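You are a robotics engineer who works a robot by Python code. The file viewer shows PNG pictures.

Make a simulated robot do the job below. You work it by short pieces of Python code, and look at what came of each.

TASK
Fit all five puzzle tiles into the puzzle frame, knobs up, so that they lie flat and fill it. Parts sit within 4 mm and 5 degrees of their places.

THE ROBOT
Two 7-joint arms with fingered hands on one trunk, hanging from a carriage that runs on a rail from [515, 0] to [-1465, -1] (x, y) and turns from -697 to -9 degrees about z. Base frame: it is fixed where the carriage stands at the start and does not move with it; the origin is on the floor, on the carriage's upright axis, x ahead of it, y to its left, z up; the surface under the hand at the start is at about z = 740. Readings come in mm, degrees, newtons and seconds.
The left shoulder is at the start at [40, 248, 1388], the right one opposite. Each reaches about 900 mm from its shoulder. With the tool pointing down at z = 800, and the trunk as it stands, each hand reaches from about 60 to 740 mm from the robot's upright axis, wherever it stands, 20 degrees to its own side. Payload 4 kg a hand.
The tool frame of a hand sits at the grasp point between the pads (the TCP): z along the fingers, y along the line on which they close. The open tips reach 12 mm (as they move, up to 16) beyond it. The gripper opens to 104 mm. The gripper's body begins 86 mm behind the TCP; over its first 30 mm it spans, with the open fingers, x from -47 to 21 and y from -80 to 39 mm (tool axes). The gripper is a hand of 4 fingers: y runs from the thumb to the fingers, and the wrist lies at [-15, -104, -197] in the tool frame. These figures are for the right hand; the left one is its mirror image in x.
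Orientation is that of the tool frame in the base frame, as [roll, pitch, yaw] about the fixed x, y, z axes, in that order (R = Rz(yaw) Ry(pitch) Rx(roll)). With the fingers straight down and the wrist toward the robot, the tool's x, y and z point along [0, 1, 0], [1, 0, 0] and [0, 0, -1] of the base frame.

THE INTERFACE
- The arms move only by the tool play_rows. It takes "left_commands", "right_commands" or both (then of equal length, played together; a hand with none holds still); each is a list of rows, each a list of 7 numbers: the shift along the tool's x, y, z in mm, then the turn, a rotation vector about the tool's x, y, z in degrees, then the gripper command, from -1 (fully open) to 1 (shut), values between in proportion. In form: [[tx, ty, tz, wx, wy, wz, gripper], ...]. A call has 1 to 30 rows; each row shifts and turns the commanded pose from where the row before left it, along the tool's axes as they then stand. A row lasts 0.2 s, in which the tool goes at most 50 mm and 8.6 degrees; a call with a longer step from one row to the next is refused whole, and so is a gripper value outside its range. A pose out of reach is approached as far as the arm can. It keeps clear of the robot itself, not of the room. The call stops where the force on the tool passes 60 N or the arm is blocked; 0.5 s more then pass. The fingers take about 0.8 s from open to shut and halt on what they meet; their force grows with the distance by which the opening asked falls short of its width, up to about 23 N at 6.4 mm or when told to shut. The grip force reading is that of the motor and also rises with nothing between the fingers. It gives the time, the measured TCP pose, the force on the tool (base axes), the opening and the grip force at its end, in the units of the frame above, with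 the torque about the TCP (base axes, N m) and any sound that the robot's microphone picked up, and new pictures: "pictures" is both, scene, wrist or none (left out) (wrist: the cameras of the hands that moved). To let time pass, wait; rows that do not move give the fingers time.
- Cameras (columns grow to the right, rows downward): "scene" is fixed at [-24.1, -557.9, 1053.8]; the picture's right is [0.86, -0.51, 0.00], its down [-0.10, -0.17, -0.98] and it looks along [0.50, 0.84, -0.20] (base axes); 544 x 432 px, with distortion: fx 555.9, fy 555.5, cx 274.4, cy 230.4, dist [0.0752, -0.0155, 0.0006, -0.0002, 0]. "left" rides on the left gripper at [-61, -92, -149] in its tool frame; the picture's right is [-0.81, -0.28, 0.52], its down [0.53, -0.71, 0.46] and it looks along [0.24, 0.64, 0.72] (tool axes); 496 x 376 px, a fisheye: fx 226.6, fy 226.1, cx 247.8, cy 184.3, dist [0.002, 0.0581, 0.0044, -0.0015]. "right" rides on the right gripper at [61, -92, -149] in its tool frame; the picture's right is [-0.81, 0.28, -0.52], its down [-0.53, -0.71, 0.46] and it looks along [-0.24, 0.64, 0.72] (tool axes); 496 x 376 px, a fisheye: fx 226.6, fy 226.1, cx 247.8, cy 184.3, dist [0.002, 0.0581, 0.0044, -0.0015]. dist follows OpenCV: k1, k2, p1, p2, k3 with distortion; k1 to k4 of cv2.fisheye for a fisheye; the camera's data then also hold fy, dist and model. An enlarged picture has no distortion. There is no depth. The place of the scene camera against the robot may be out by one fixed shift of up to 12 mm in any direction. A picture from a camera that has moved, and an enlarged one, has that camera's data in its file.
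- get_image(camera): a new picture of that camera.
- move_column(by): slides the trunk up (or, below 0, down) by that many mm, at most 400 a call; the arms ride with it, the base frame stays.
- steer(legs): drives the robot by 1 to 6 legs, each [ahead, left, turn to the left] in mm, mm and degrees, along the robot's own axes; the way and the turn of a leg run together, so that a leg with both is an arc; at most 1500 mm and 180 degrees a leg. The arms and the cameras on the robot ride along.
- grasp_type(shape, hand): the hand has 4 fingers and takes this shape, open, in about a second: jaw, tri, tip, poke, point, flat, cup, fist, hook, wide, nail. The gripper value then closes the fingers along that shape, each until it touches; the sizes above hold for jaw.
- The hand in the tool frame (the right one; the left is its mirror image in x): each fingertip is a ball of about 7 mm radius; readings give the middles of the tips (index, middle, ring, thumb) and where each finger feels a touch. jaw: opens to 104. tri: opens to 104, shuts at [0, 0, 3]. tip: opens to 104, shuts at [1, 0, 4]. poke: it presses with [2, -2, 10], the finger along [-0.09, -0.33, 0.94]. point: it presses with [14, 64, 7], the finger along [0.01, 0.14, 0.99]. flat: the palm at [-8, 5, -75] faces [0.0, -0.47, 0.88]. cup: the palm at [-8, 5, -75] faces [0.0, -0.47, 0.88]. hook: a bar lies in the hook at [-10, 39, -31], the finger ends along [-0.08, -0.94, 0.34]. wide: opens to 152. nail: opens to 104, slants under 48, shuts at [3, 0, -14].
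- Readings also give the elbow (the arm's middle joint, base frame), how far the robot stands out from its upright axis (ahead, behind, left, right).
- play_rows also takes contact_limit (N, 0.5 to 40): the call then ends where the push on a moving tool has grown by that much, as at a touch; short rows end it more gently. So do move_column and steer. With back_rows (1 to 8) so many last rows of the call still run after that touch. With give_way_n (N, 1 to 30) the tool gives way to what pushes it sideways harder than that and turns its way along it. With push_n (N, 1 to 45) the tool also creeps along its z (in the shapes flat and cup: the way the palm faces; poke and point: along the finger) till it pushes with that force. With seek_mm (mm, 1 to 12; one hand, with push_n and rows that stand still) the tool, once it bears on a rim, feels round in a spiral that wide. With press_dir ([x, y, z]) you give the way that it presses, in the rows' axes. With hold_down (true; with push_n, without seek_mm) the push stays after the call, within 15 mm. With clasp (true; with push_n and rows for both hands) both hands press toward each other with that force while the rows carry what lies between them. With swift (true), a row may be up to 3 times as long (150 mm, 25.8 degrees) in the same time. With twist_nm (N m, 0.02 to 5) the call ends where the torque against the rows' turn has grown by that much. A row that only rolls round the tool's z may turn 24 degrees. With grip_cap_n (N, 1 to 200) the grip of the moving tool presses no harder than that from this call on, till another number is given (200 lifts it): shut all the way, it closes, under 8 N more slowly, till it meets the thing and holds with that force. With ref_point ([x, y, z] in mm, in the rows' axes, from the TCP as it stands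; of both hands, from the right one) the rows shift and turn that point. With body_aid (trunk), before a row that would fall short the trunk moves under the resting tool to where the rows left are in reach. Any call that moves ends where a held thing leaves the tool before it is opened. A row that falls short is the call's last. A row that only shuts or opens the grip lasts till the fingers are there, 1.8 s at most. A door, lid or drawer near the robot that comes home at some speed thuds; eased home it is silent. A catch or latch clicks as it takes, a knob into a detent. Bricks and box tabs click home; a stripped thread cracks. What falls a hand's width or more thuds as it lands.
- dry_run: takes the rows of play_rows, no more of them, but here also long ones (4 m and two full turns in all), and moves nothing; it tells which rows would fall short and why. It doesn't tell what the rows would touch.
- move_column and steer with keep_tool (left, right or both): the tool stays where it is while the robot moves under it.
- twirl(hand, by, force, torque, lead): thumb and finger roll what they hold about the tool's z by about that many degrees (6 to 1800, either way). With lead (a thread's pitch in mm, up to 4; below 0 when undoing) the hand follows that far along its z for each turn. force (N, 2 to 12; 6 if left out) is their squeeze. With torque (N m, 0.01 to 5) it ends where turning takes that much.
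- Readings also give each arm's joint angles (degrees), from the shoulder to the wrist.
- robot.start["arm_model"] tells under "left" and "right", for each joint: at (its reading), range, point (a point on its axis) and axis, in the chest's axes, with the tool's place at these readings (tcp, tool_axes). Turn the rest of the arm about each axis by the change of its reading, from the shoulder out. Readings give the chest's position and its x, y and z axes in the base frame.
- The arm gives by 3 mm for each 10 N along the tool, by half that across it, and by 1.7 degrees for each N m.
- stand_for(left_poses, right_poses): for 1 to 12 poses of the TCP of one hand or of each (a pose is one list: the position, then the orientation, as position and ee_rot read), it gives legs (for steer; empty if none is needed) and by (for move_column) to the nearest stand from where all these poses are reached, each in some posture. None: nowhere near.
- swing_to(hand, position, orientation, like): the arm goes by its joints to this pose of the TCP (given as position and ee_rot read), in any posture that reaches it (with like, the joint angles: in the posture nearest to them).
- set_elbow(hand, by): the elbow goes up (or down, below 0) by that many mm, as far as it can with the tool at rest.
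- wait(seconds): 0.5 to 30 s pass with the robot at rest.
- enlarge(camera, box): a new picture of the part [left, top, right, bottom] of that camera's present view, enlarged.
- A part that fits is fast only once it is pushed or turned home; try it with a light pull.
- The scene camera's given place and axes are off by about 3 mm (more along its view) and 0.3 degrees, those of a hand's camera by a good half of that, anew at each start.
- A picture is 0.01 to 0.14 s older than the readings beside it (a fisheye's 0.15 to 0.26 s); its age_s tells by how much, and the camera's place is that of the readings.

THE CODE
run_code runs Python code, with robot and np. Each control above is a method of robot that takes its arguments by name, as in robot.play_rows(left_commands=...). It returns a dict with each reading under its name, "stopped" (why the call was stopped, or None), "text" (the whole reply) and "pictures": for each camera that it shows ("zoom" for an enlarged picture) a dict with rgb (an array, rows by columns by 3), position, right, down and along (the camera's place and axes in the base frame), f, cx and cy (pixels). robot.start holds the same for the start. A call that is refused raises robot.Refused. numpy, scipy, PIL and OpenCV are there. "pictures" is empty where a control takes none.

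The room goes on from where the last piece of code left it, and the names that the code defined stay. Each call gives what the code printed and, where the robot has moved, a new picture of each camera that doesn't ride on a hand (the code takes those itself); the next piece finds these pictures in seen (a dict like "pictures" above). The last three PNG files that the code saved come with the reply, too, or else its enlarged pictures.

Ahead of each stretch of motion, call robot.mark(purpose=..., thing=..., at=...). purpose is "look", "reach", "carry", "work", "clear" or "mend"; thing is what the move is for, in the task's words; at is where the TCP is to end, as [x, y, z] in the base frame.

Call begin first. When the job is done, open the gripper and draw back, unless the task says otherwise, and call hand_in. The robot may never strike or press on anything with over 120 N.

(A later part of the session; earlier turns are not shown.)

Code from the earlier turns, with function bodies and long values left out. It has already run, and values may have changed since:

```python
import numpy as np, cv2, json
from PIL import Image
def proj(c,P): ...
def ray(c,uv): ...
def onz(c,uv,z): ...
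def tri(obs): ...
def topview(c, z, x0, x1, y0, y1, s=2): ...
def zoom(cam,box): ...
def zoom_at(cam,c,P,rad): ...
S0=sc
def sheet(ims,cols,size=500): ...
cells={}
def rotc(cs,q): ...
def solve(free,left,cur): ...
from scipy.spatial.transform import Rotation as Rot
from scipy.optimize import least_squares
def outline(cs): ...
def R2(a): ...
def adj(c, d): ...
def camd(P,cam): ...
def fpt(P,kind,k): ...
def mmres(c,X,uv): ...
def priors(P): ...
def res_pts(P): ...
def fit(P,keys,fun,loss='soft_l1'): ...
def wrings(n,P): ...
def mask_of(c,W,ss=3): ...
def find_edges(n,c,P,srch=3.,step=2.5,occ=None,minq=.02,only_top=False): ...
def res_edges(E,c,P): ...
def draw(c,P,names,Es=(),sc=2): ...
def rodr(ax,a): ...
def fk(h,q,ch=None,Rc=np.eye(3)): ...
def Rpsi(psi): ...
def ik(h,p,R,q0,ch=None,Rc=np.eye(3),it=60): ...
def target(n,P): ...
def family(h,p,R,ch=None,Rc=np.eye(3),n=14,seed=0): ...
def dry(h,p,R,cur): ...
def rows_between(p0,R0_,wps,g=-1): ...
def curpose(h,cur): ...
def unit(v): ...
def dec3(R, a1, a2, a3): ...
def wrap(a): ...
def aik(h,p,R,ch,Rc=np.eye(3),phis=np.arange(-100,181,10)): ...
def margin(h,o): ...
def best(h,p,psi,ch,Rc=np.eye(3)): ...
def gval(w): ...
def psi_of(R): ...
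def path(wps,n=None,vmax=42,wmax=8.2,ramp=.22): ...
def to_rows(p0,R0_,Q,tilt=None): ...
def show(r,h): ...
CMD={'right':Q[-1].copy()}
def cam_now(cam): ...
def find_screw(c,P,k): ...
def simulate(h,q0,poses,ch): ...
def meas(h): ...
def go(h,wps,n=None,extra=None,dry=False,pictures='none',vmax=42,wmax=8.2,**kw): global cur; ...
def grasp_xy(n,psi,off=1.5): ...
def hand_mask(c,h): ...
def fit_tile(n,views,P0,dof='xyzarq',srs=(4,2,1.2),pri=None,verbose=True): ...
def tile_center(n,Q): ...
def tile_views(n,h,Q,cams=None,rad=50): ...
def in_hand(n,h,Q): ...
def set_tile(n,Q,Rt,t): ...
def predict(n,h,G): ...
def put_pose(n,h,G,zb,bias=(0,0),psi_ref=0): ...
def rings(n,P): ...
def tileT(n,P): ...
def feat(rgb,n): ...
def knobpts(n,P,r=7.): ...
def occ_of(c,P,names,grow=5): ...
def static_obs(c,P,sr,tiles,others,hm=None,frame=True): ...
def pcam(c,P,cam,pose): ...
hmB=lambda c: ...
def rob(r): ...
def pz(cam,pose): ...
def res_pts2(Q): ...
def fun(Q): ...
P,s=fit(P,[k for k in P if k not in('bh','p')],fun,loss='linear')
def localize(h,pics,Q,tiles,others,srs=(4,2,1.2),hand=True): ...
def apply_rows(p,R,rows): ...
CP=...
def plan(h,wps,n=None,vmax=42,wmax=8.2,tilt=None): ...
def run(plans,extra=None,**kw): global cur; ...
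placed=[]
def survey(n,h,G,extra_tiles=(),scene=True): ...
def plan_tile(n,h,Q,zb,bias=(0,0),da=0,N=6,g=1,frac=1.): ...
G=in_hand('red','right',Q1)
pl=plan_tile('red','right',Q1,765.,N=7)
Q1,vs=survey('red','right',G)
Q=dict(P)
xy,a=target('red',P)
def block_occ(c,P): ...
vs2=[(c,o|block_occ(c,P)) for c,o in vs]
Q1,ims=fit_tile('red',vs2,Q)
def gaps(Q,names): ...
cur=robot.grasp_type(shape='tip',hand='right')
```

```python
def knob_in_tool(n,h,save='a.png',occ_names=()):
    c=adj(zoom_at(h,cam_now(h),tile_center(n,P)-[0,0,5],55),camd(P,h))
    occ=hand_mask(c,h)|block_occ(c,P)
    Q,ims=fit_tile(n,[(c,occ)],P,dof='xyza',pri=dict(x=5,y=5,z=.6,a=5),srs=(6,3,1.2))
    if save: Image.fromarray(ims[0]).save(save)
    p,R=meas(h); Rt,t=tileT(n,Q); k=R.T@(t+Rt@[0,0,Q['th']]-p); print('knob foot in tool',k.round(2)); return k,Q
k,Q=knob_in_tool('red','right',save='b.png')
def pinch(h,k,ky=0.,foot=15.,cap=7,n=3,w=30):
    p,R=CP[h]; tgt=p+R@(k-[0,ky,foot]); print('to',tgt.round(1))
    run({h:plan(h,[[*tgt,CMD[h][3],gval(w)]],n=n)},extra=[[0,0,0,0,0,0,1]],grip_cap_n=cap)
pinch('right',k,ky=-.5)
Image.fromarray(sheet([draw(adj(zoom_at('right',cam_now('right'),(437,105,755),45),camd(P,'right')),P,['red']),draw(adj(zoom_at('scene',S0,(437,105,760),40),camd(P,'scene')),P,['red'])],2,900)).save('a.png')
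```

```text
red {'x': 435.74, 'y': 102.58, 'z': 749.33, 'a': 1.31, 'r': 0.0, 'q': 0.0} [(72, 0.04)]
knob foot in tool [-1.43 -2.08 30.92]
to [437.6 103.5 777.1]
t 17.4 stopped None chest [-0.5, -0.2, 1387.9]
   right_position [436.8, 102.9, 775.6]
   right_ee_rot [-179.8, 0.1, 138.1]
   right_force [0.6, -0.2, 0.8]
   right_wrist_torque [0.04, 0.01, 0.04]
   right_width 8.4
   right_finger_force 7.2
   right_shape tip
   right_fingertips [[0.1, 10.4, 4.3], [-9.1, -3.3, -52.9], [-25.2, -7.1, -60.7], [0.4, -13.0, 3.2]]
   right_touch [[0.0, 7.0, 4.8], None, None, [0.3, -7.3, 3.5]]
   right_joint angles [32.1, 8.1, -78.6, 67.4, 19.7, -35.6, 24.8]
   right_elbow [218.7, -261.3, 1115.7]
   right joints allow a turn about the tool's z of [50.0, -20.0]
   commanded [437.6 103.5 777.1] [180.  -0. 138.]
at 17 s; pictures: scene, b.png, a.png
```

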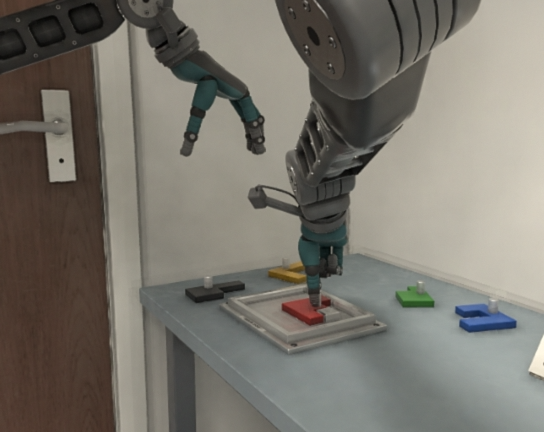

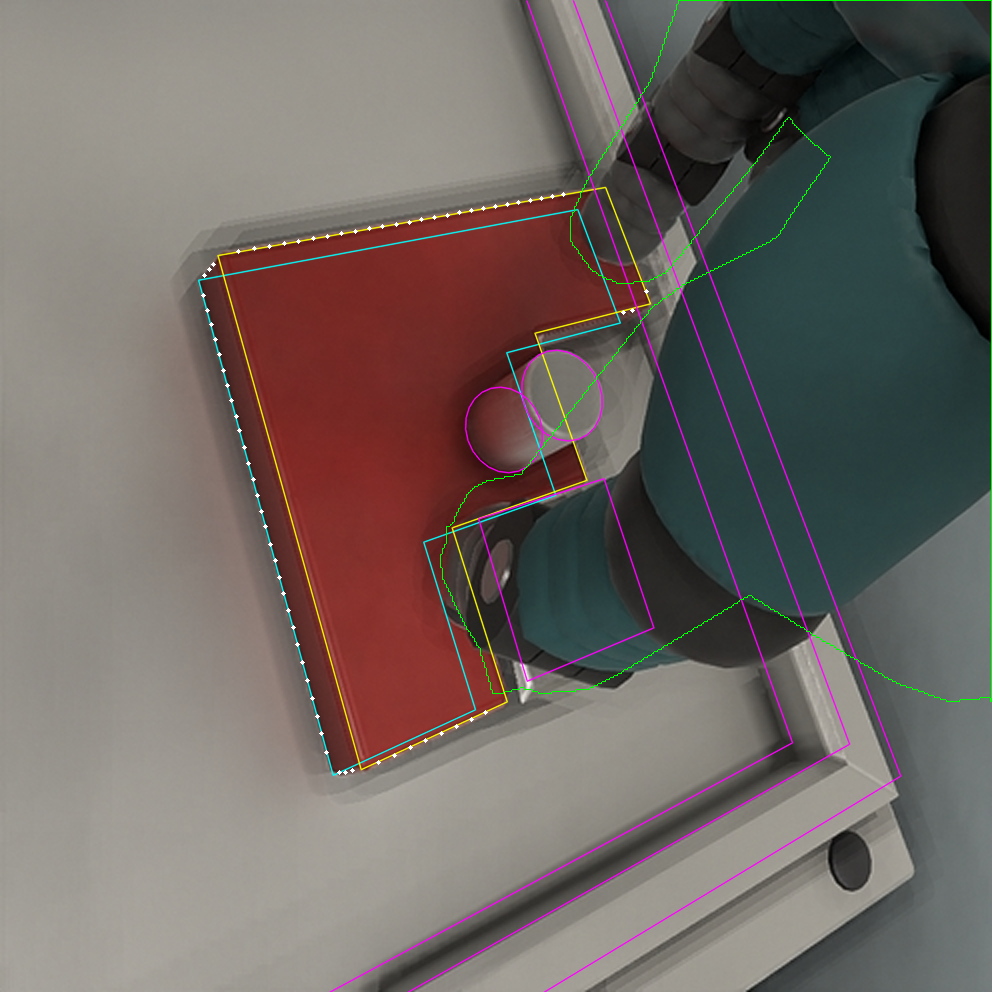

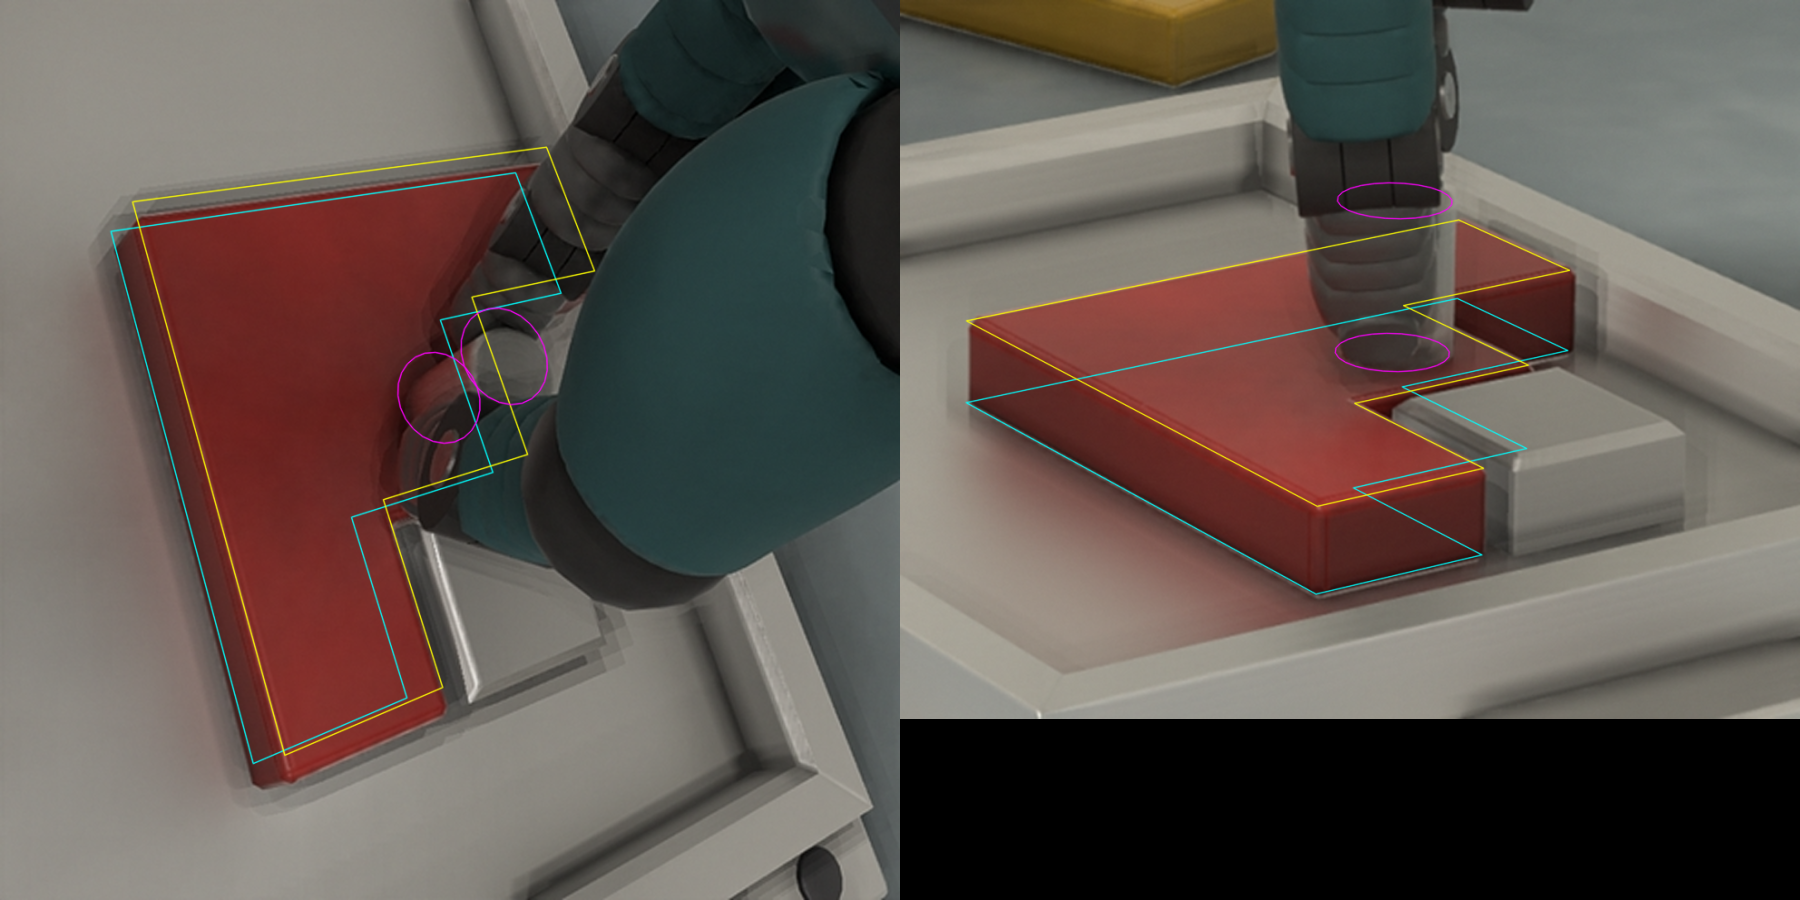

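```python
def localize(h,pics,Q,tiles,others,srs=(4,2,1.2),hand=True):
    d=np.zeros(6); base=np.array(camd(P,h)); hms=[hand_mask(adj(c,base),h) if hand else None for c in pics]
    for it,sr in enumerate(srs):
        Es=[static_obs(adj(c,base+d),Q,sr,tiles,others,hm) for c,hm in zip(pics,hms)]
        SC=[]
        if it>0:
            for c,hm in zip(pics,hms):
                cc=adj(c,base+d); oc=occ_of(cc,Q,['wall']+others,1)
                for k in 'abcd':
                    X=fpt(Q,'SC',k)
                    if (X-cc['position'])@cc['along']<10: continue
                    f_=find_screw(cc,Q,k)
                    if f_ is None or not 1.12<f_[1]<1.45: continue
                    a=np.linspace(0,6.28,12); U=proj(cc,X+np.c_[4*np.cos(a),4*np.sin(a),0*a]).round().astype(int)
                    if oc[U[:,1],U[:,0]].any() or (hm is not None and hm[U[:,1],U[:,0]].any()): continue
                    SC.append((c,X,f_[0],k))
        def f(x):
            r=[x/[1.5,1.5,1.5,.3,.3,.3]]
            for c,E_ in zip(pics,Es):
                cc=adj(c,base+x); r+=[.5*rob(res_edges(E,cc,Q)/.4) for E in E_]
            for c,X,uv,k in SC: r.append(2*rob(mmres(adj(c,base+x),X,uv)/.3))
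            return np.concatenate(r)
        d=least_squares(f,d).x
    rr=np.concatenate([res_edges(E,adj(c,base+d),Q) for c,E_ in zip(pics,Es) for E in E_])
    print('localize',d.round(2),len(rr),'median',np.median(np.abs(rr)).round(2),[(k,mmres(adj(c,base+d),X,uv).round(2).tolist()) for c,X,uv,k in SC])
    return base+d,Es
def survey(n,h,G=None,Q=None,extra_tiles=(),scene=True,dof='xyzarq',low=False):
    Q=Q or predict(n,h,G); c0=cam_now(h); pics=[]
    for k in 'abcd':
        X=fpt(P,'WO',k); d=X-c0['position']
        if np.degrees(np.arccos(d@c0['along']/np.linalg.norm(d)))<62:
            try: pics.append(zoom_at(h,c0,X-[0,0,15],45))
            except Exception as e: print(k,e)
    ct=zoom_at(h,c0,tile_center(n,Q)-[0,0,10],60); pics.append(ct)
    d,Es=localize(h,pics,Q,list(extra_tiles),[n]+[m for m in cells if m not in extra_tiles and m!=n])
    c=adj(ct,d); vs=[(c,hand_mask(adj(ct,camd(P,h)),h))]
    if scene:
        cs=adj(zoom_at('scene',S0,tile_center(n,Q)-[0,0,10],50),camd(P,'scene')); vs.append((cs,hand_mask(cs,h)))
    if low: vs=[(c,o|block_occ(c,P)) for c,o in vs]
    for v in vs: fit_tile(n,[v],Q,dof=dof,pri=dict(x=3,y=3,z=1,a=4,r=3,q=3))
    Q,ims=fit_tile(n,vs,Q,dof=dof)
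    Image.fromarray(sheet([draw(adj(c,d),Q,['frame']+placed,E) for c,E in zip(pics,Es)],3,500)).save('b.png')
    Image.fromarray(sheet(ims,2,900)).save('a.png')
    xy,a=target(n,P); print('target',xy.round(2),round(a,2),'error',(np.array([Q[n+'x'],Q[n+'y']])-xy).round(2),wrap(Q[n+'a']-a).round(2))
    return Q,vs
Q1,vs=survey('red','right',Q=dict(P),dof='xya',low=True)
G=in_hand('red','right',Q1)
```

```text
localize [-0.98 -1.17  0.15  0.03  0.17 -0.05] 156 median 0.09 [('b', [-0.18, -0.1]), ('c', [-0.07, 0.01]), ('b', [-0.13, -0.14])]
red {'x': 437.18, 'y': 104.02, 'z': 748.91, 'a': 0.32, 'r': 0.0, 'q': 0.0} [(70, 0.09)]
red {'x': 438.11, 'y': 105.35, 'z': 748.91, 'a': 0.42, 'r': 0.0, 'q': 0.0} [(68, 0.1)]
red {'x': 437.32, 'y': 104.14, 'z': 748.91, 'a': 0.3, 'r': 0.0, 'q': 0.0} [(69, 0.11), (68, 0.48)]
target [439.69 104.15] -0.16 error [-2.37 -0.01] 0.45
at 17 s; pictures: b.png, a.png
```

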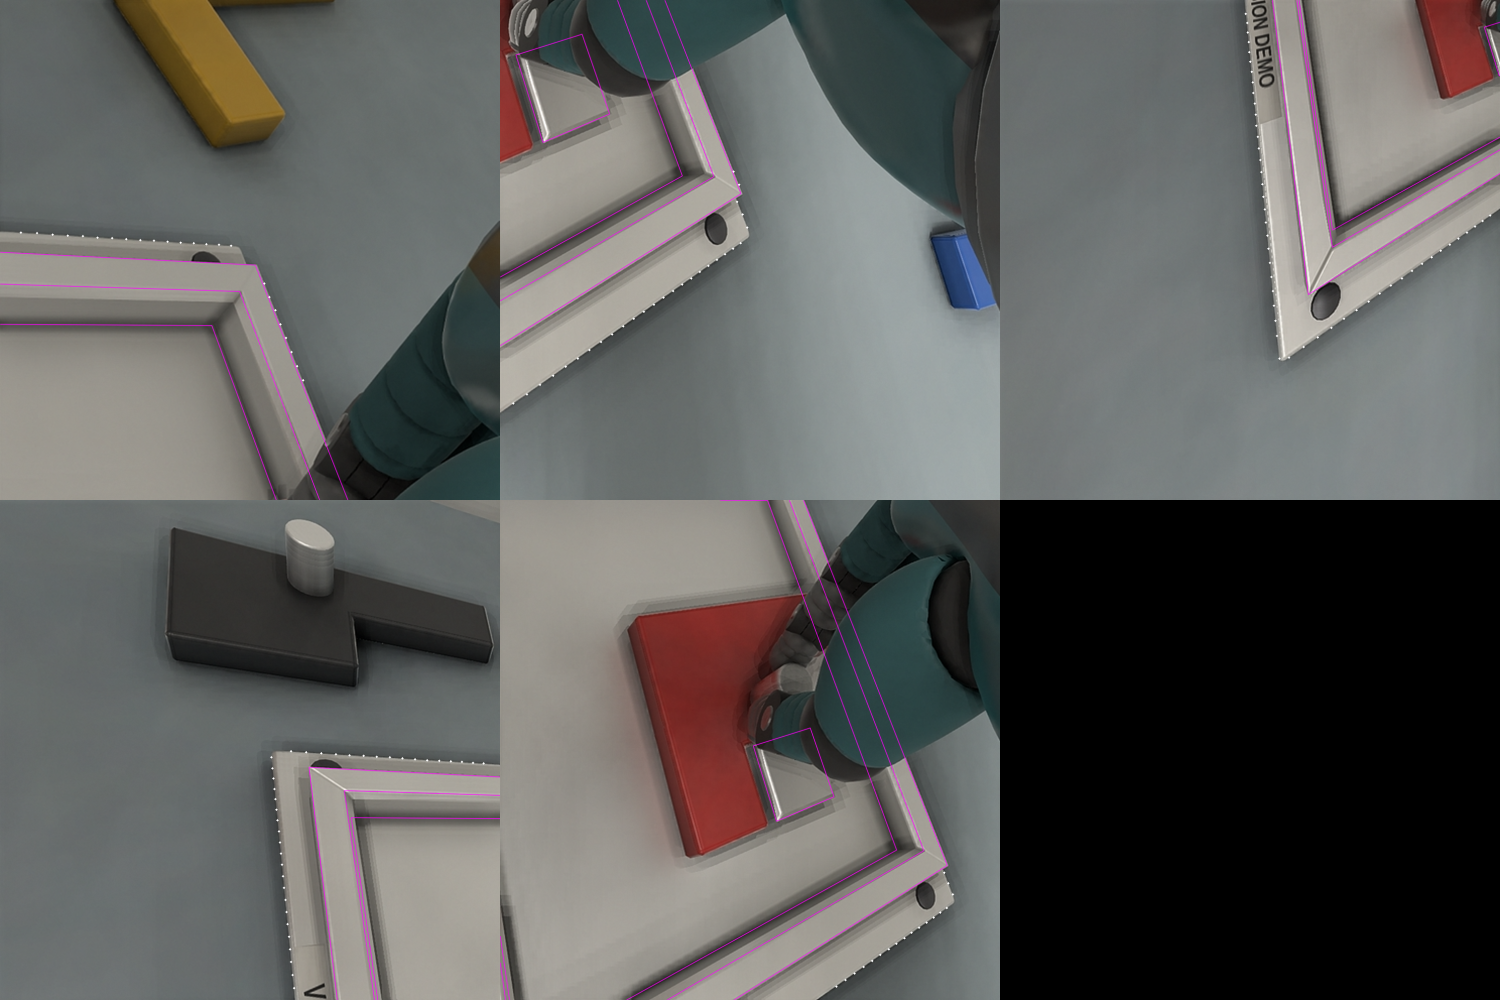

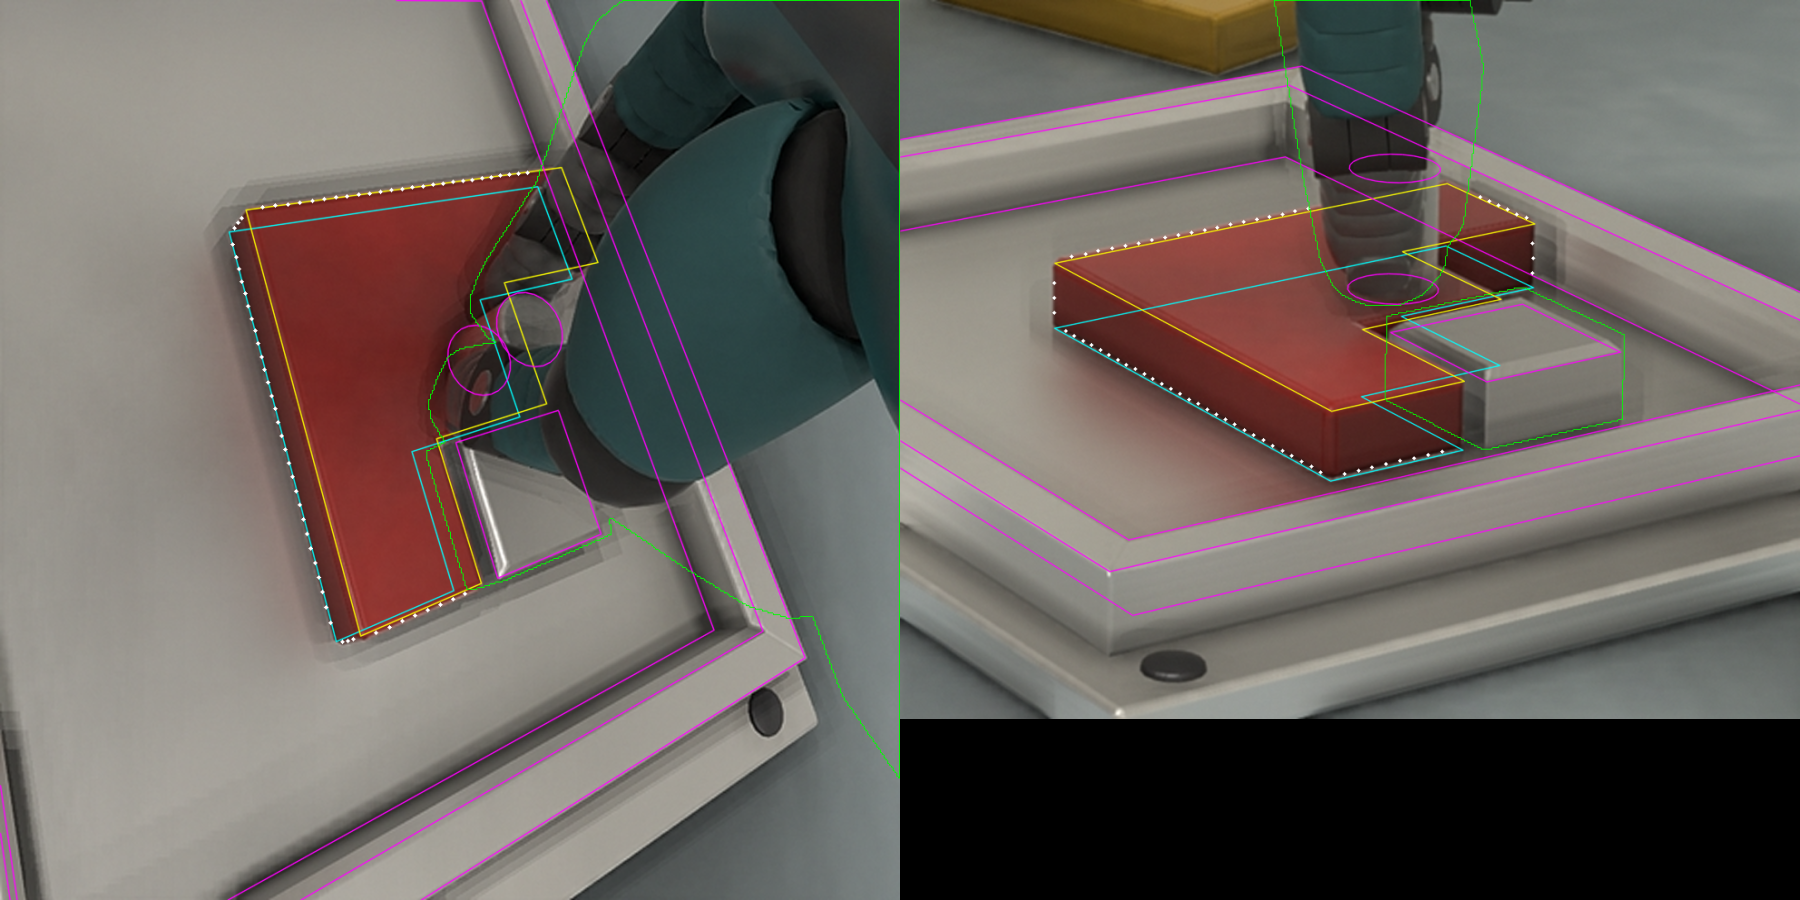

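```python
Q1.update(redx=437.1,redy=104.1,redz=749.4); G=in_hand('red','right',Q1); print(G[1])
run({'right':plan_tile('red','right',Q1,753.5,N=3)})
Q1,vs=survey('red','right',G,low=True)
```

```text
[ 0.62383233  1.18496837 26.19497439]
t 18.6 stopped None chest [-0.6, -0.2, 1387.9]
   right_position [439.8, 105.0, 781.3]
   right_ee_rot [-179.8, -0.1, 137.7]
   right_force [0.1, -0.3, -1.5]
   right_wrist_torque [0.0, -0.01, -0.02]
   right_width 8.3
   right_finger_force 7.3
   right_shape tip
   right_fingertips [[0.1, 10.4, 4.3], [-8.5, -3.0, -58.6], [-24.5, -5.0, -65.8], [0.4, -13.0, 3.2]]
   right_touch [[0.3, 7.3, 3.7], None, None, [0.1, -7.0, 3.4]]
   right_joint angles [32.3, 8.1, -78.2, 67.9, 19.7, -36.5, 25.1]
   right_elbow [220.4, -262.7, 1116.3]
   right joints allow a turn about the tool's z of [50.0, -20.0]
   commanded [440.2 103.5 781.2] [180.   -0.  137.5]
localize [-1.49 -1.53  0.93  0.04  0.16  0.05] 145 median 0.07 [('b', [-0.11, -0.07]), ('c', [-0.02, 0.01]), ('b', [-0.14, -0.09])]
red {'x': 439.78, 'y': 104.48, 'z': 754.59, 'a': 0.04, 'r': -2.72, 'q': -1.64} [(65, 0.03)]
red {'x': 440.7, 'y': 105.59, 'z': 754.0, 'a': 0.22, 'r': -2.85, 'q': -1.28} [(67, 0.02)]
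red {'x': 439.93, 'y': 104.56, 'z': 754.45, 'a': 0.12, 'r': -2.84, 'q': -1.18} [(65, 0.04), (67, 0.05)]
target [439.69 104.15] -0.16 error [0.24 0.41] 0.28
at 19 s; pictures: scene, b.png, a.png
```

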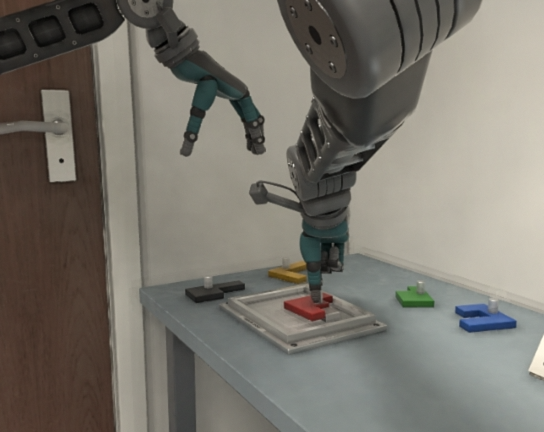

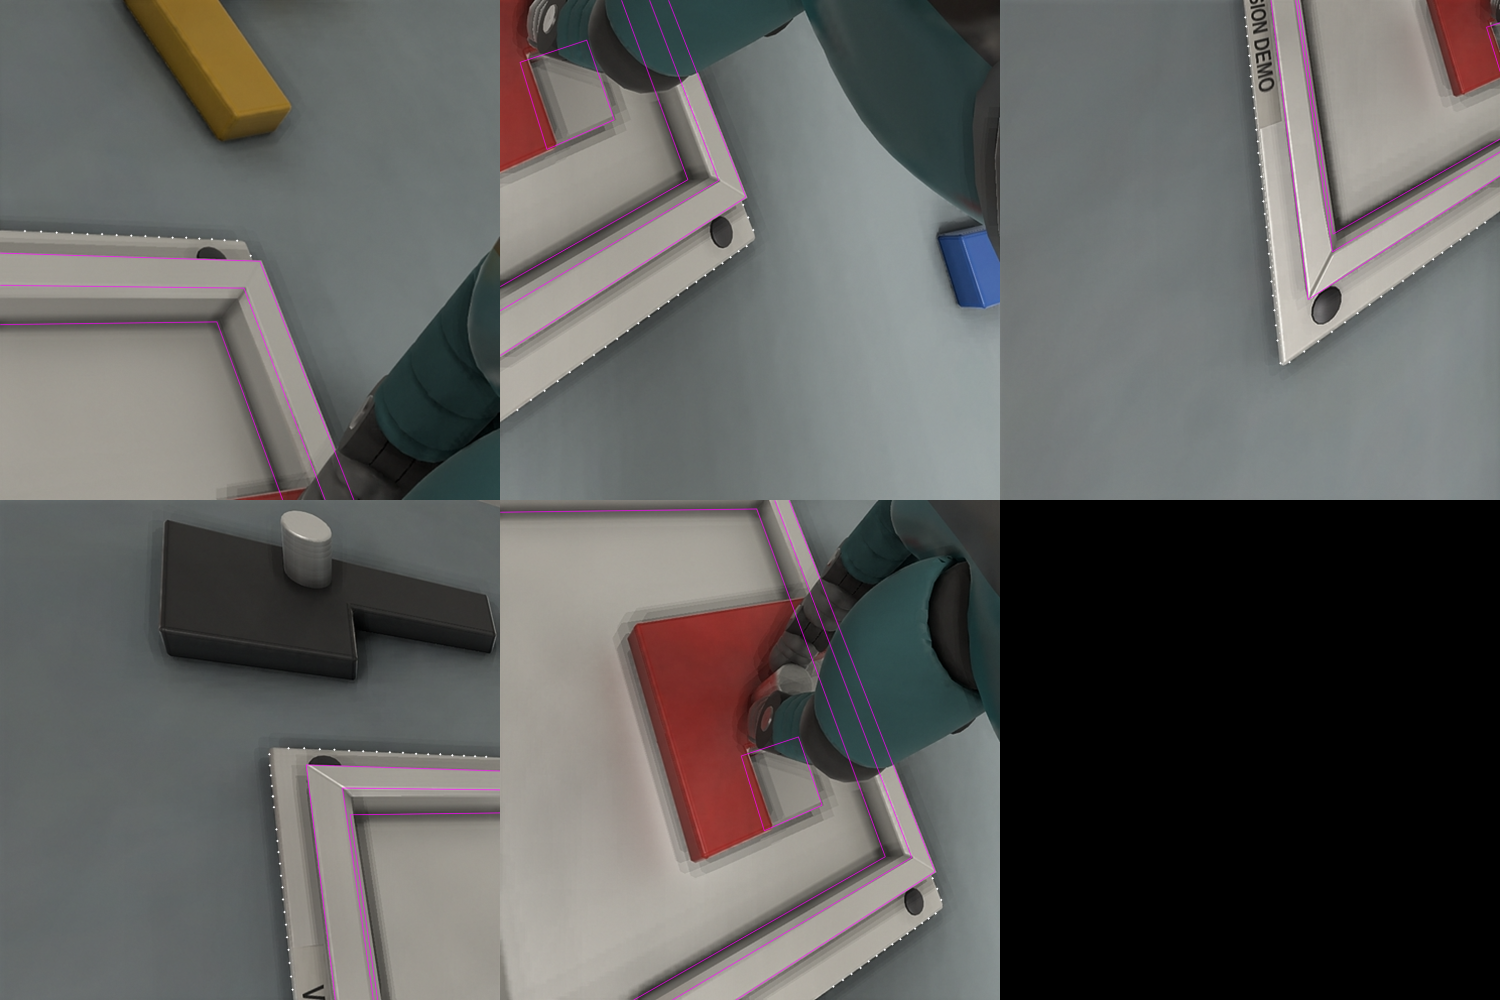

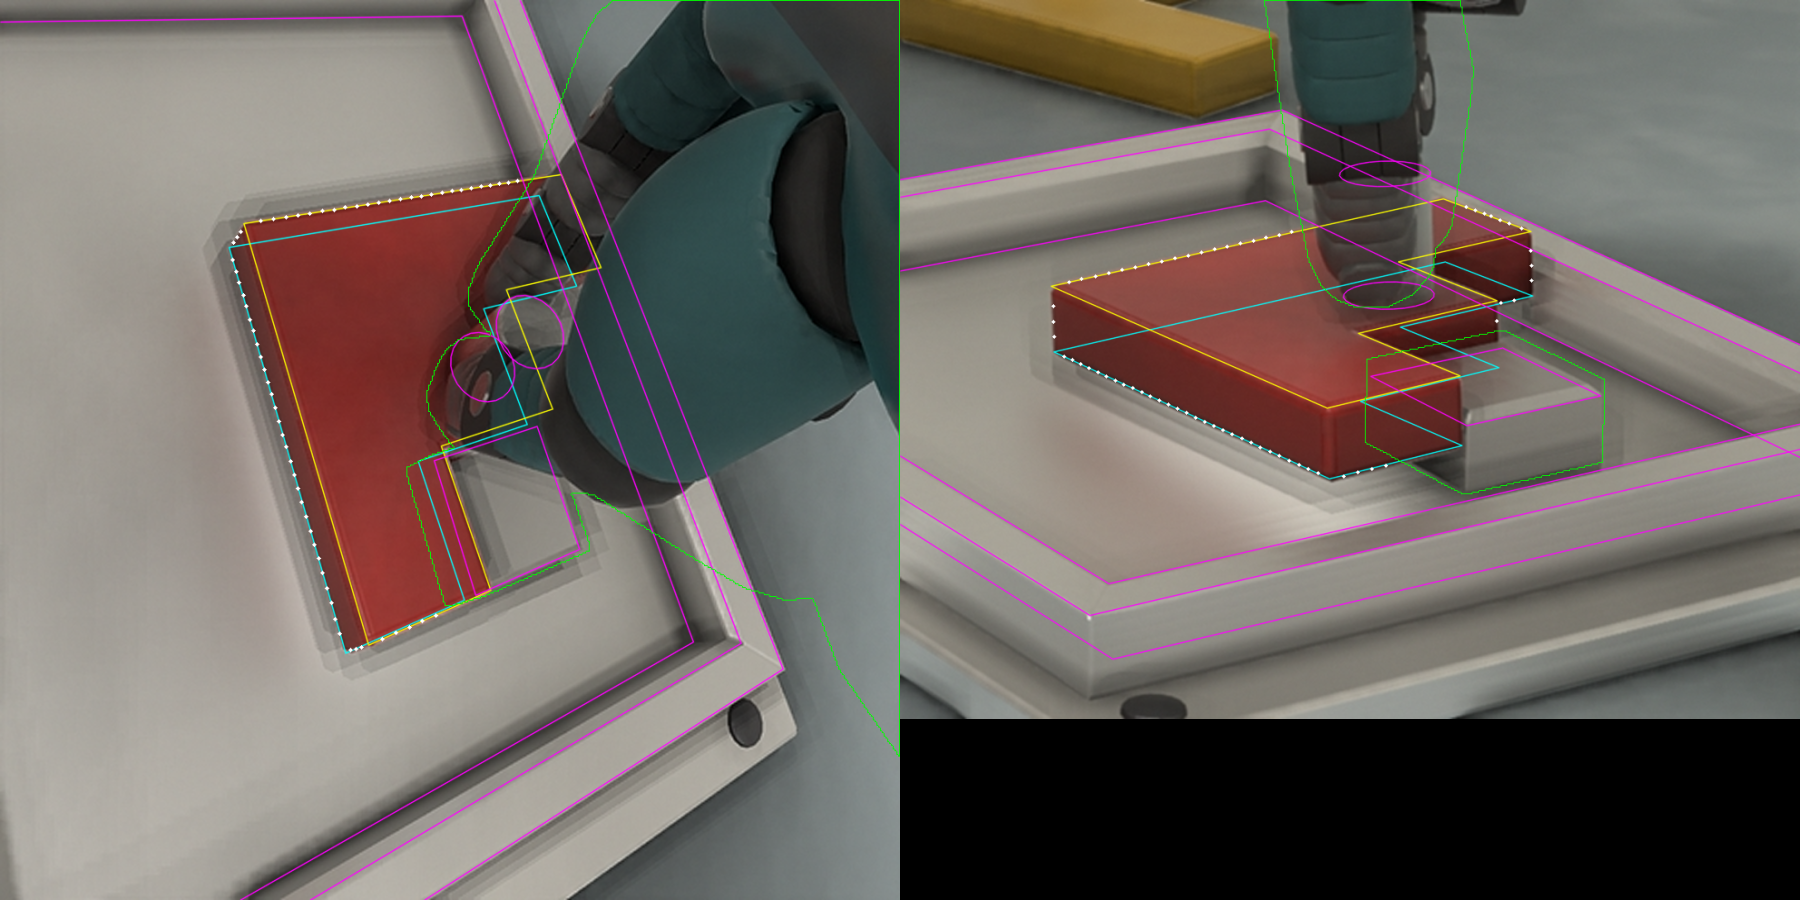

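```python
cur=robot.wait(seconds=1.5); show(cur,'right')
Q2,vs=survey('red','right',Q=Q1,low=True)
import os; os.remove('b.png')
```

```text
t 20.1 stopped None chest [-0.6, -0.2, 1387.9]
   right_position [439.4, 105.1, 780.8]
   right_ee_rot [-179.9, -0.1, 137.7]
   right_force [0.2, 0.8, -0.7]
   right_mean force [-0.3, 0.17, -1.12]
   right_wrist_torque [-0.02, 0.02, 0.0]
   right_width 8.3
   right_finger_force 7.1
   right_shape tip
   right_fingertips [[0.1, 10.4, 4.3], [-8.5, -3.0, -58.6], [-24.5, -5.0, -65.8], [0.4, -13.0, 3.2]]
   right_touch [[0.1, 8.1, 4.3], None, None, [-0.2, -7.0, 2.8]]
   right_joint angles [32.2, 8.1, -78.2, 67.8, 19.7, -36.4, 25.1]
   right_elbow [220.4, -262.7, 1116.3]
localize [-1.23 -1.42  0.88  0.02  0.15  0.03] 152 median 0.11 [('b', [-0.13, -0.07]), ('c', [-0.07, 0.01]), ('b', [-0.17, -0.19])]
red {'x': 439.57, 'y': 104.32, 'z': 754.25, 'a': 0.23, 'r': -2.78, 'q': -2.22} [(66, 0.03)]
red {'x': 440.3, 'y': 105.48, 'z': 753.6, 'a': 0.27, 'r': -3.27, 'q': -2.03} [(67, 0.03)]
red {'x': 439.72, 'y': 104.57, 'z': 753.97, 'a': 0.27, 'r': -3.23, 'q': -2.0} [(65, 0.06), (68, 0.06)]
target [439.69 104.15] -0.16 error [0.03 0.42] 0.43
at 20 s; pictures: scene, a.png
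```

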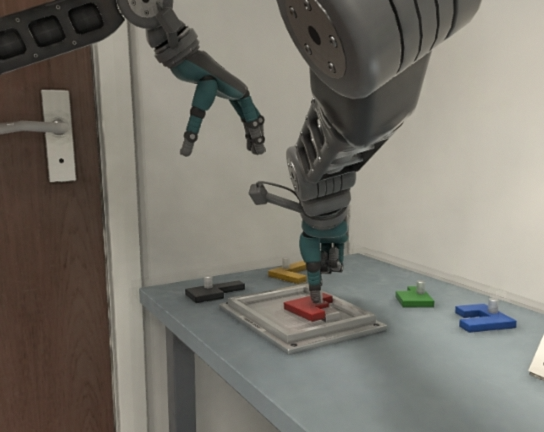

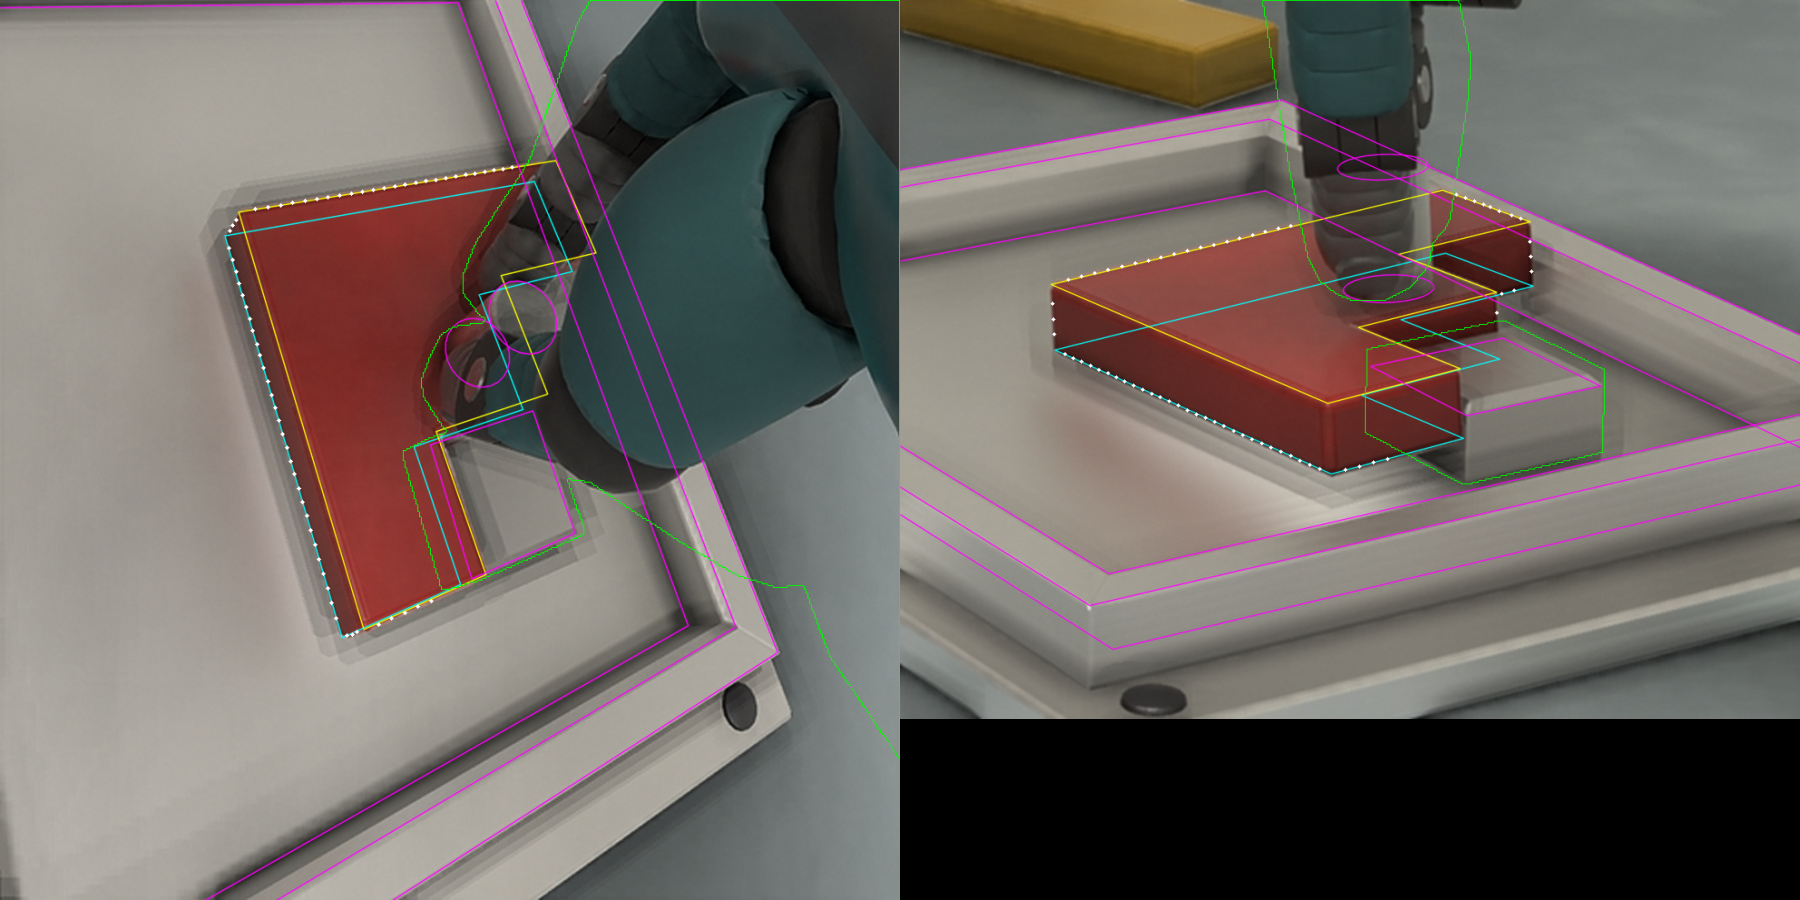

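```python
def lower(n,h,Q,zb,bias=(0,0),da=0,N=3,**kw):
    """straight down, knob middle over its place, no change of tilt"""
    xy,a=target(n,P); p,R=CP[h]; d=np.r_[xy+bias-[Q[n+'x'],Q[n+'y']],zb-Q[n+'z']]; dpsi=float(wrap(a+da-Q[n+'a']))
    ps=CMD[h][3]+float(wrap(psi_of(R)-CMD[h][3])); t0=np.degrees(Rot.from_matrix(R@Rpsi(ps).T).as_rotvec())
    run({h:plan(h,[[*(p+d),ps+dpsi,1]],n=N,tilt=t0)},**kw)
lower('red','right',Q2,748.8)
Q=dict(Q2); Q.update(redz=749.4,redr=0.,redq=0.,redy=104.2,reda=-.1)
Q3,vs=survey('red','right',Q=Q,low=True); os.remove('b.png'); gaps(Q3,['red'])
```

```text
t 20.9 stopped None chest [-0.5, -0.2, 1388.0]
   right_position [440.3, 103.4, 776.8]
   right_ee_rot [-179.8, 0.0, 137.1]
   right_force [0.0, -0.5, 2.2]
   right_wrist_torque [-0.01, 0.05, -0.03]
   right_width 8.5
   right_finger_force 7.1
   right_shape tip
   right_fingertips [[0.1, 10.4, 4.3], [-8.5, -3.0, -58.6], [-24.5, -5.0, -65.8], [0.4, -13.0, 3.2]]
   right_touch [[-0.4, 6.9, 3.5], None, None, [0.6, -6.8, 3.4]]
   right_joint angles [31.8, 7.6, -77.9, 66.7, 18.9, -35.8, 25.6]
   right_elbow [218.6, -262.9, 1113.6]
   right joints allow a turn about the tool's z of [50.0, -20.0]
   commanded [440.2 103.1 776. ] [180.   -0.  137.1]
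localize [ 0.57 -1.39  1.1   0.12  0.1  -0.17] 160 median 0.08 [('b', [-0.11, -0.13]), ('c', [-0.12, 0.01]), ('b', [-0.13, -0.07])]
red {'x': 439.99, 'y': 104.22, 'z': 749.41, 'a': 0.14, 'r': 0.64, 'q': 0.24} [(70, 0.03)]
red {'x': 440.6, 'y': 105.22, 'z': 749.21, 'a': 0.13, 'r': -0.05, 'q': 0.17} [(68, 0.04)]
red {'x': 439.99, 'y': 104.43, 'z': 749.54, 'a': 0.05, 'r': -0.11, 'q': 0.24} [(70, 0.07), (68, 0.08)]
target [439.69 104.15] -0.16 error [0.3  0.28] 0.21
red {'wall': 0.88, 'block': 1.37, 'yellow': 1.92, 'green': 2.44, 'blue': 2.34, 'black': 1.82}
at 21 s; pictures: scene, a.png
```

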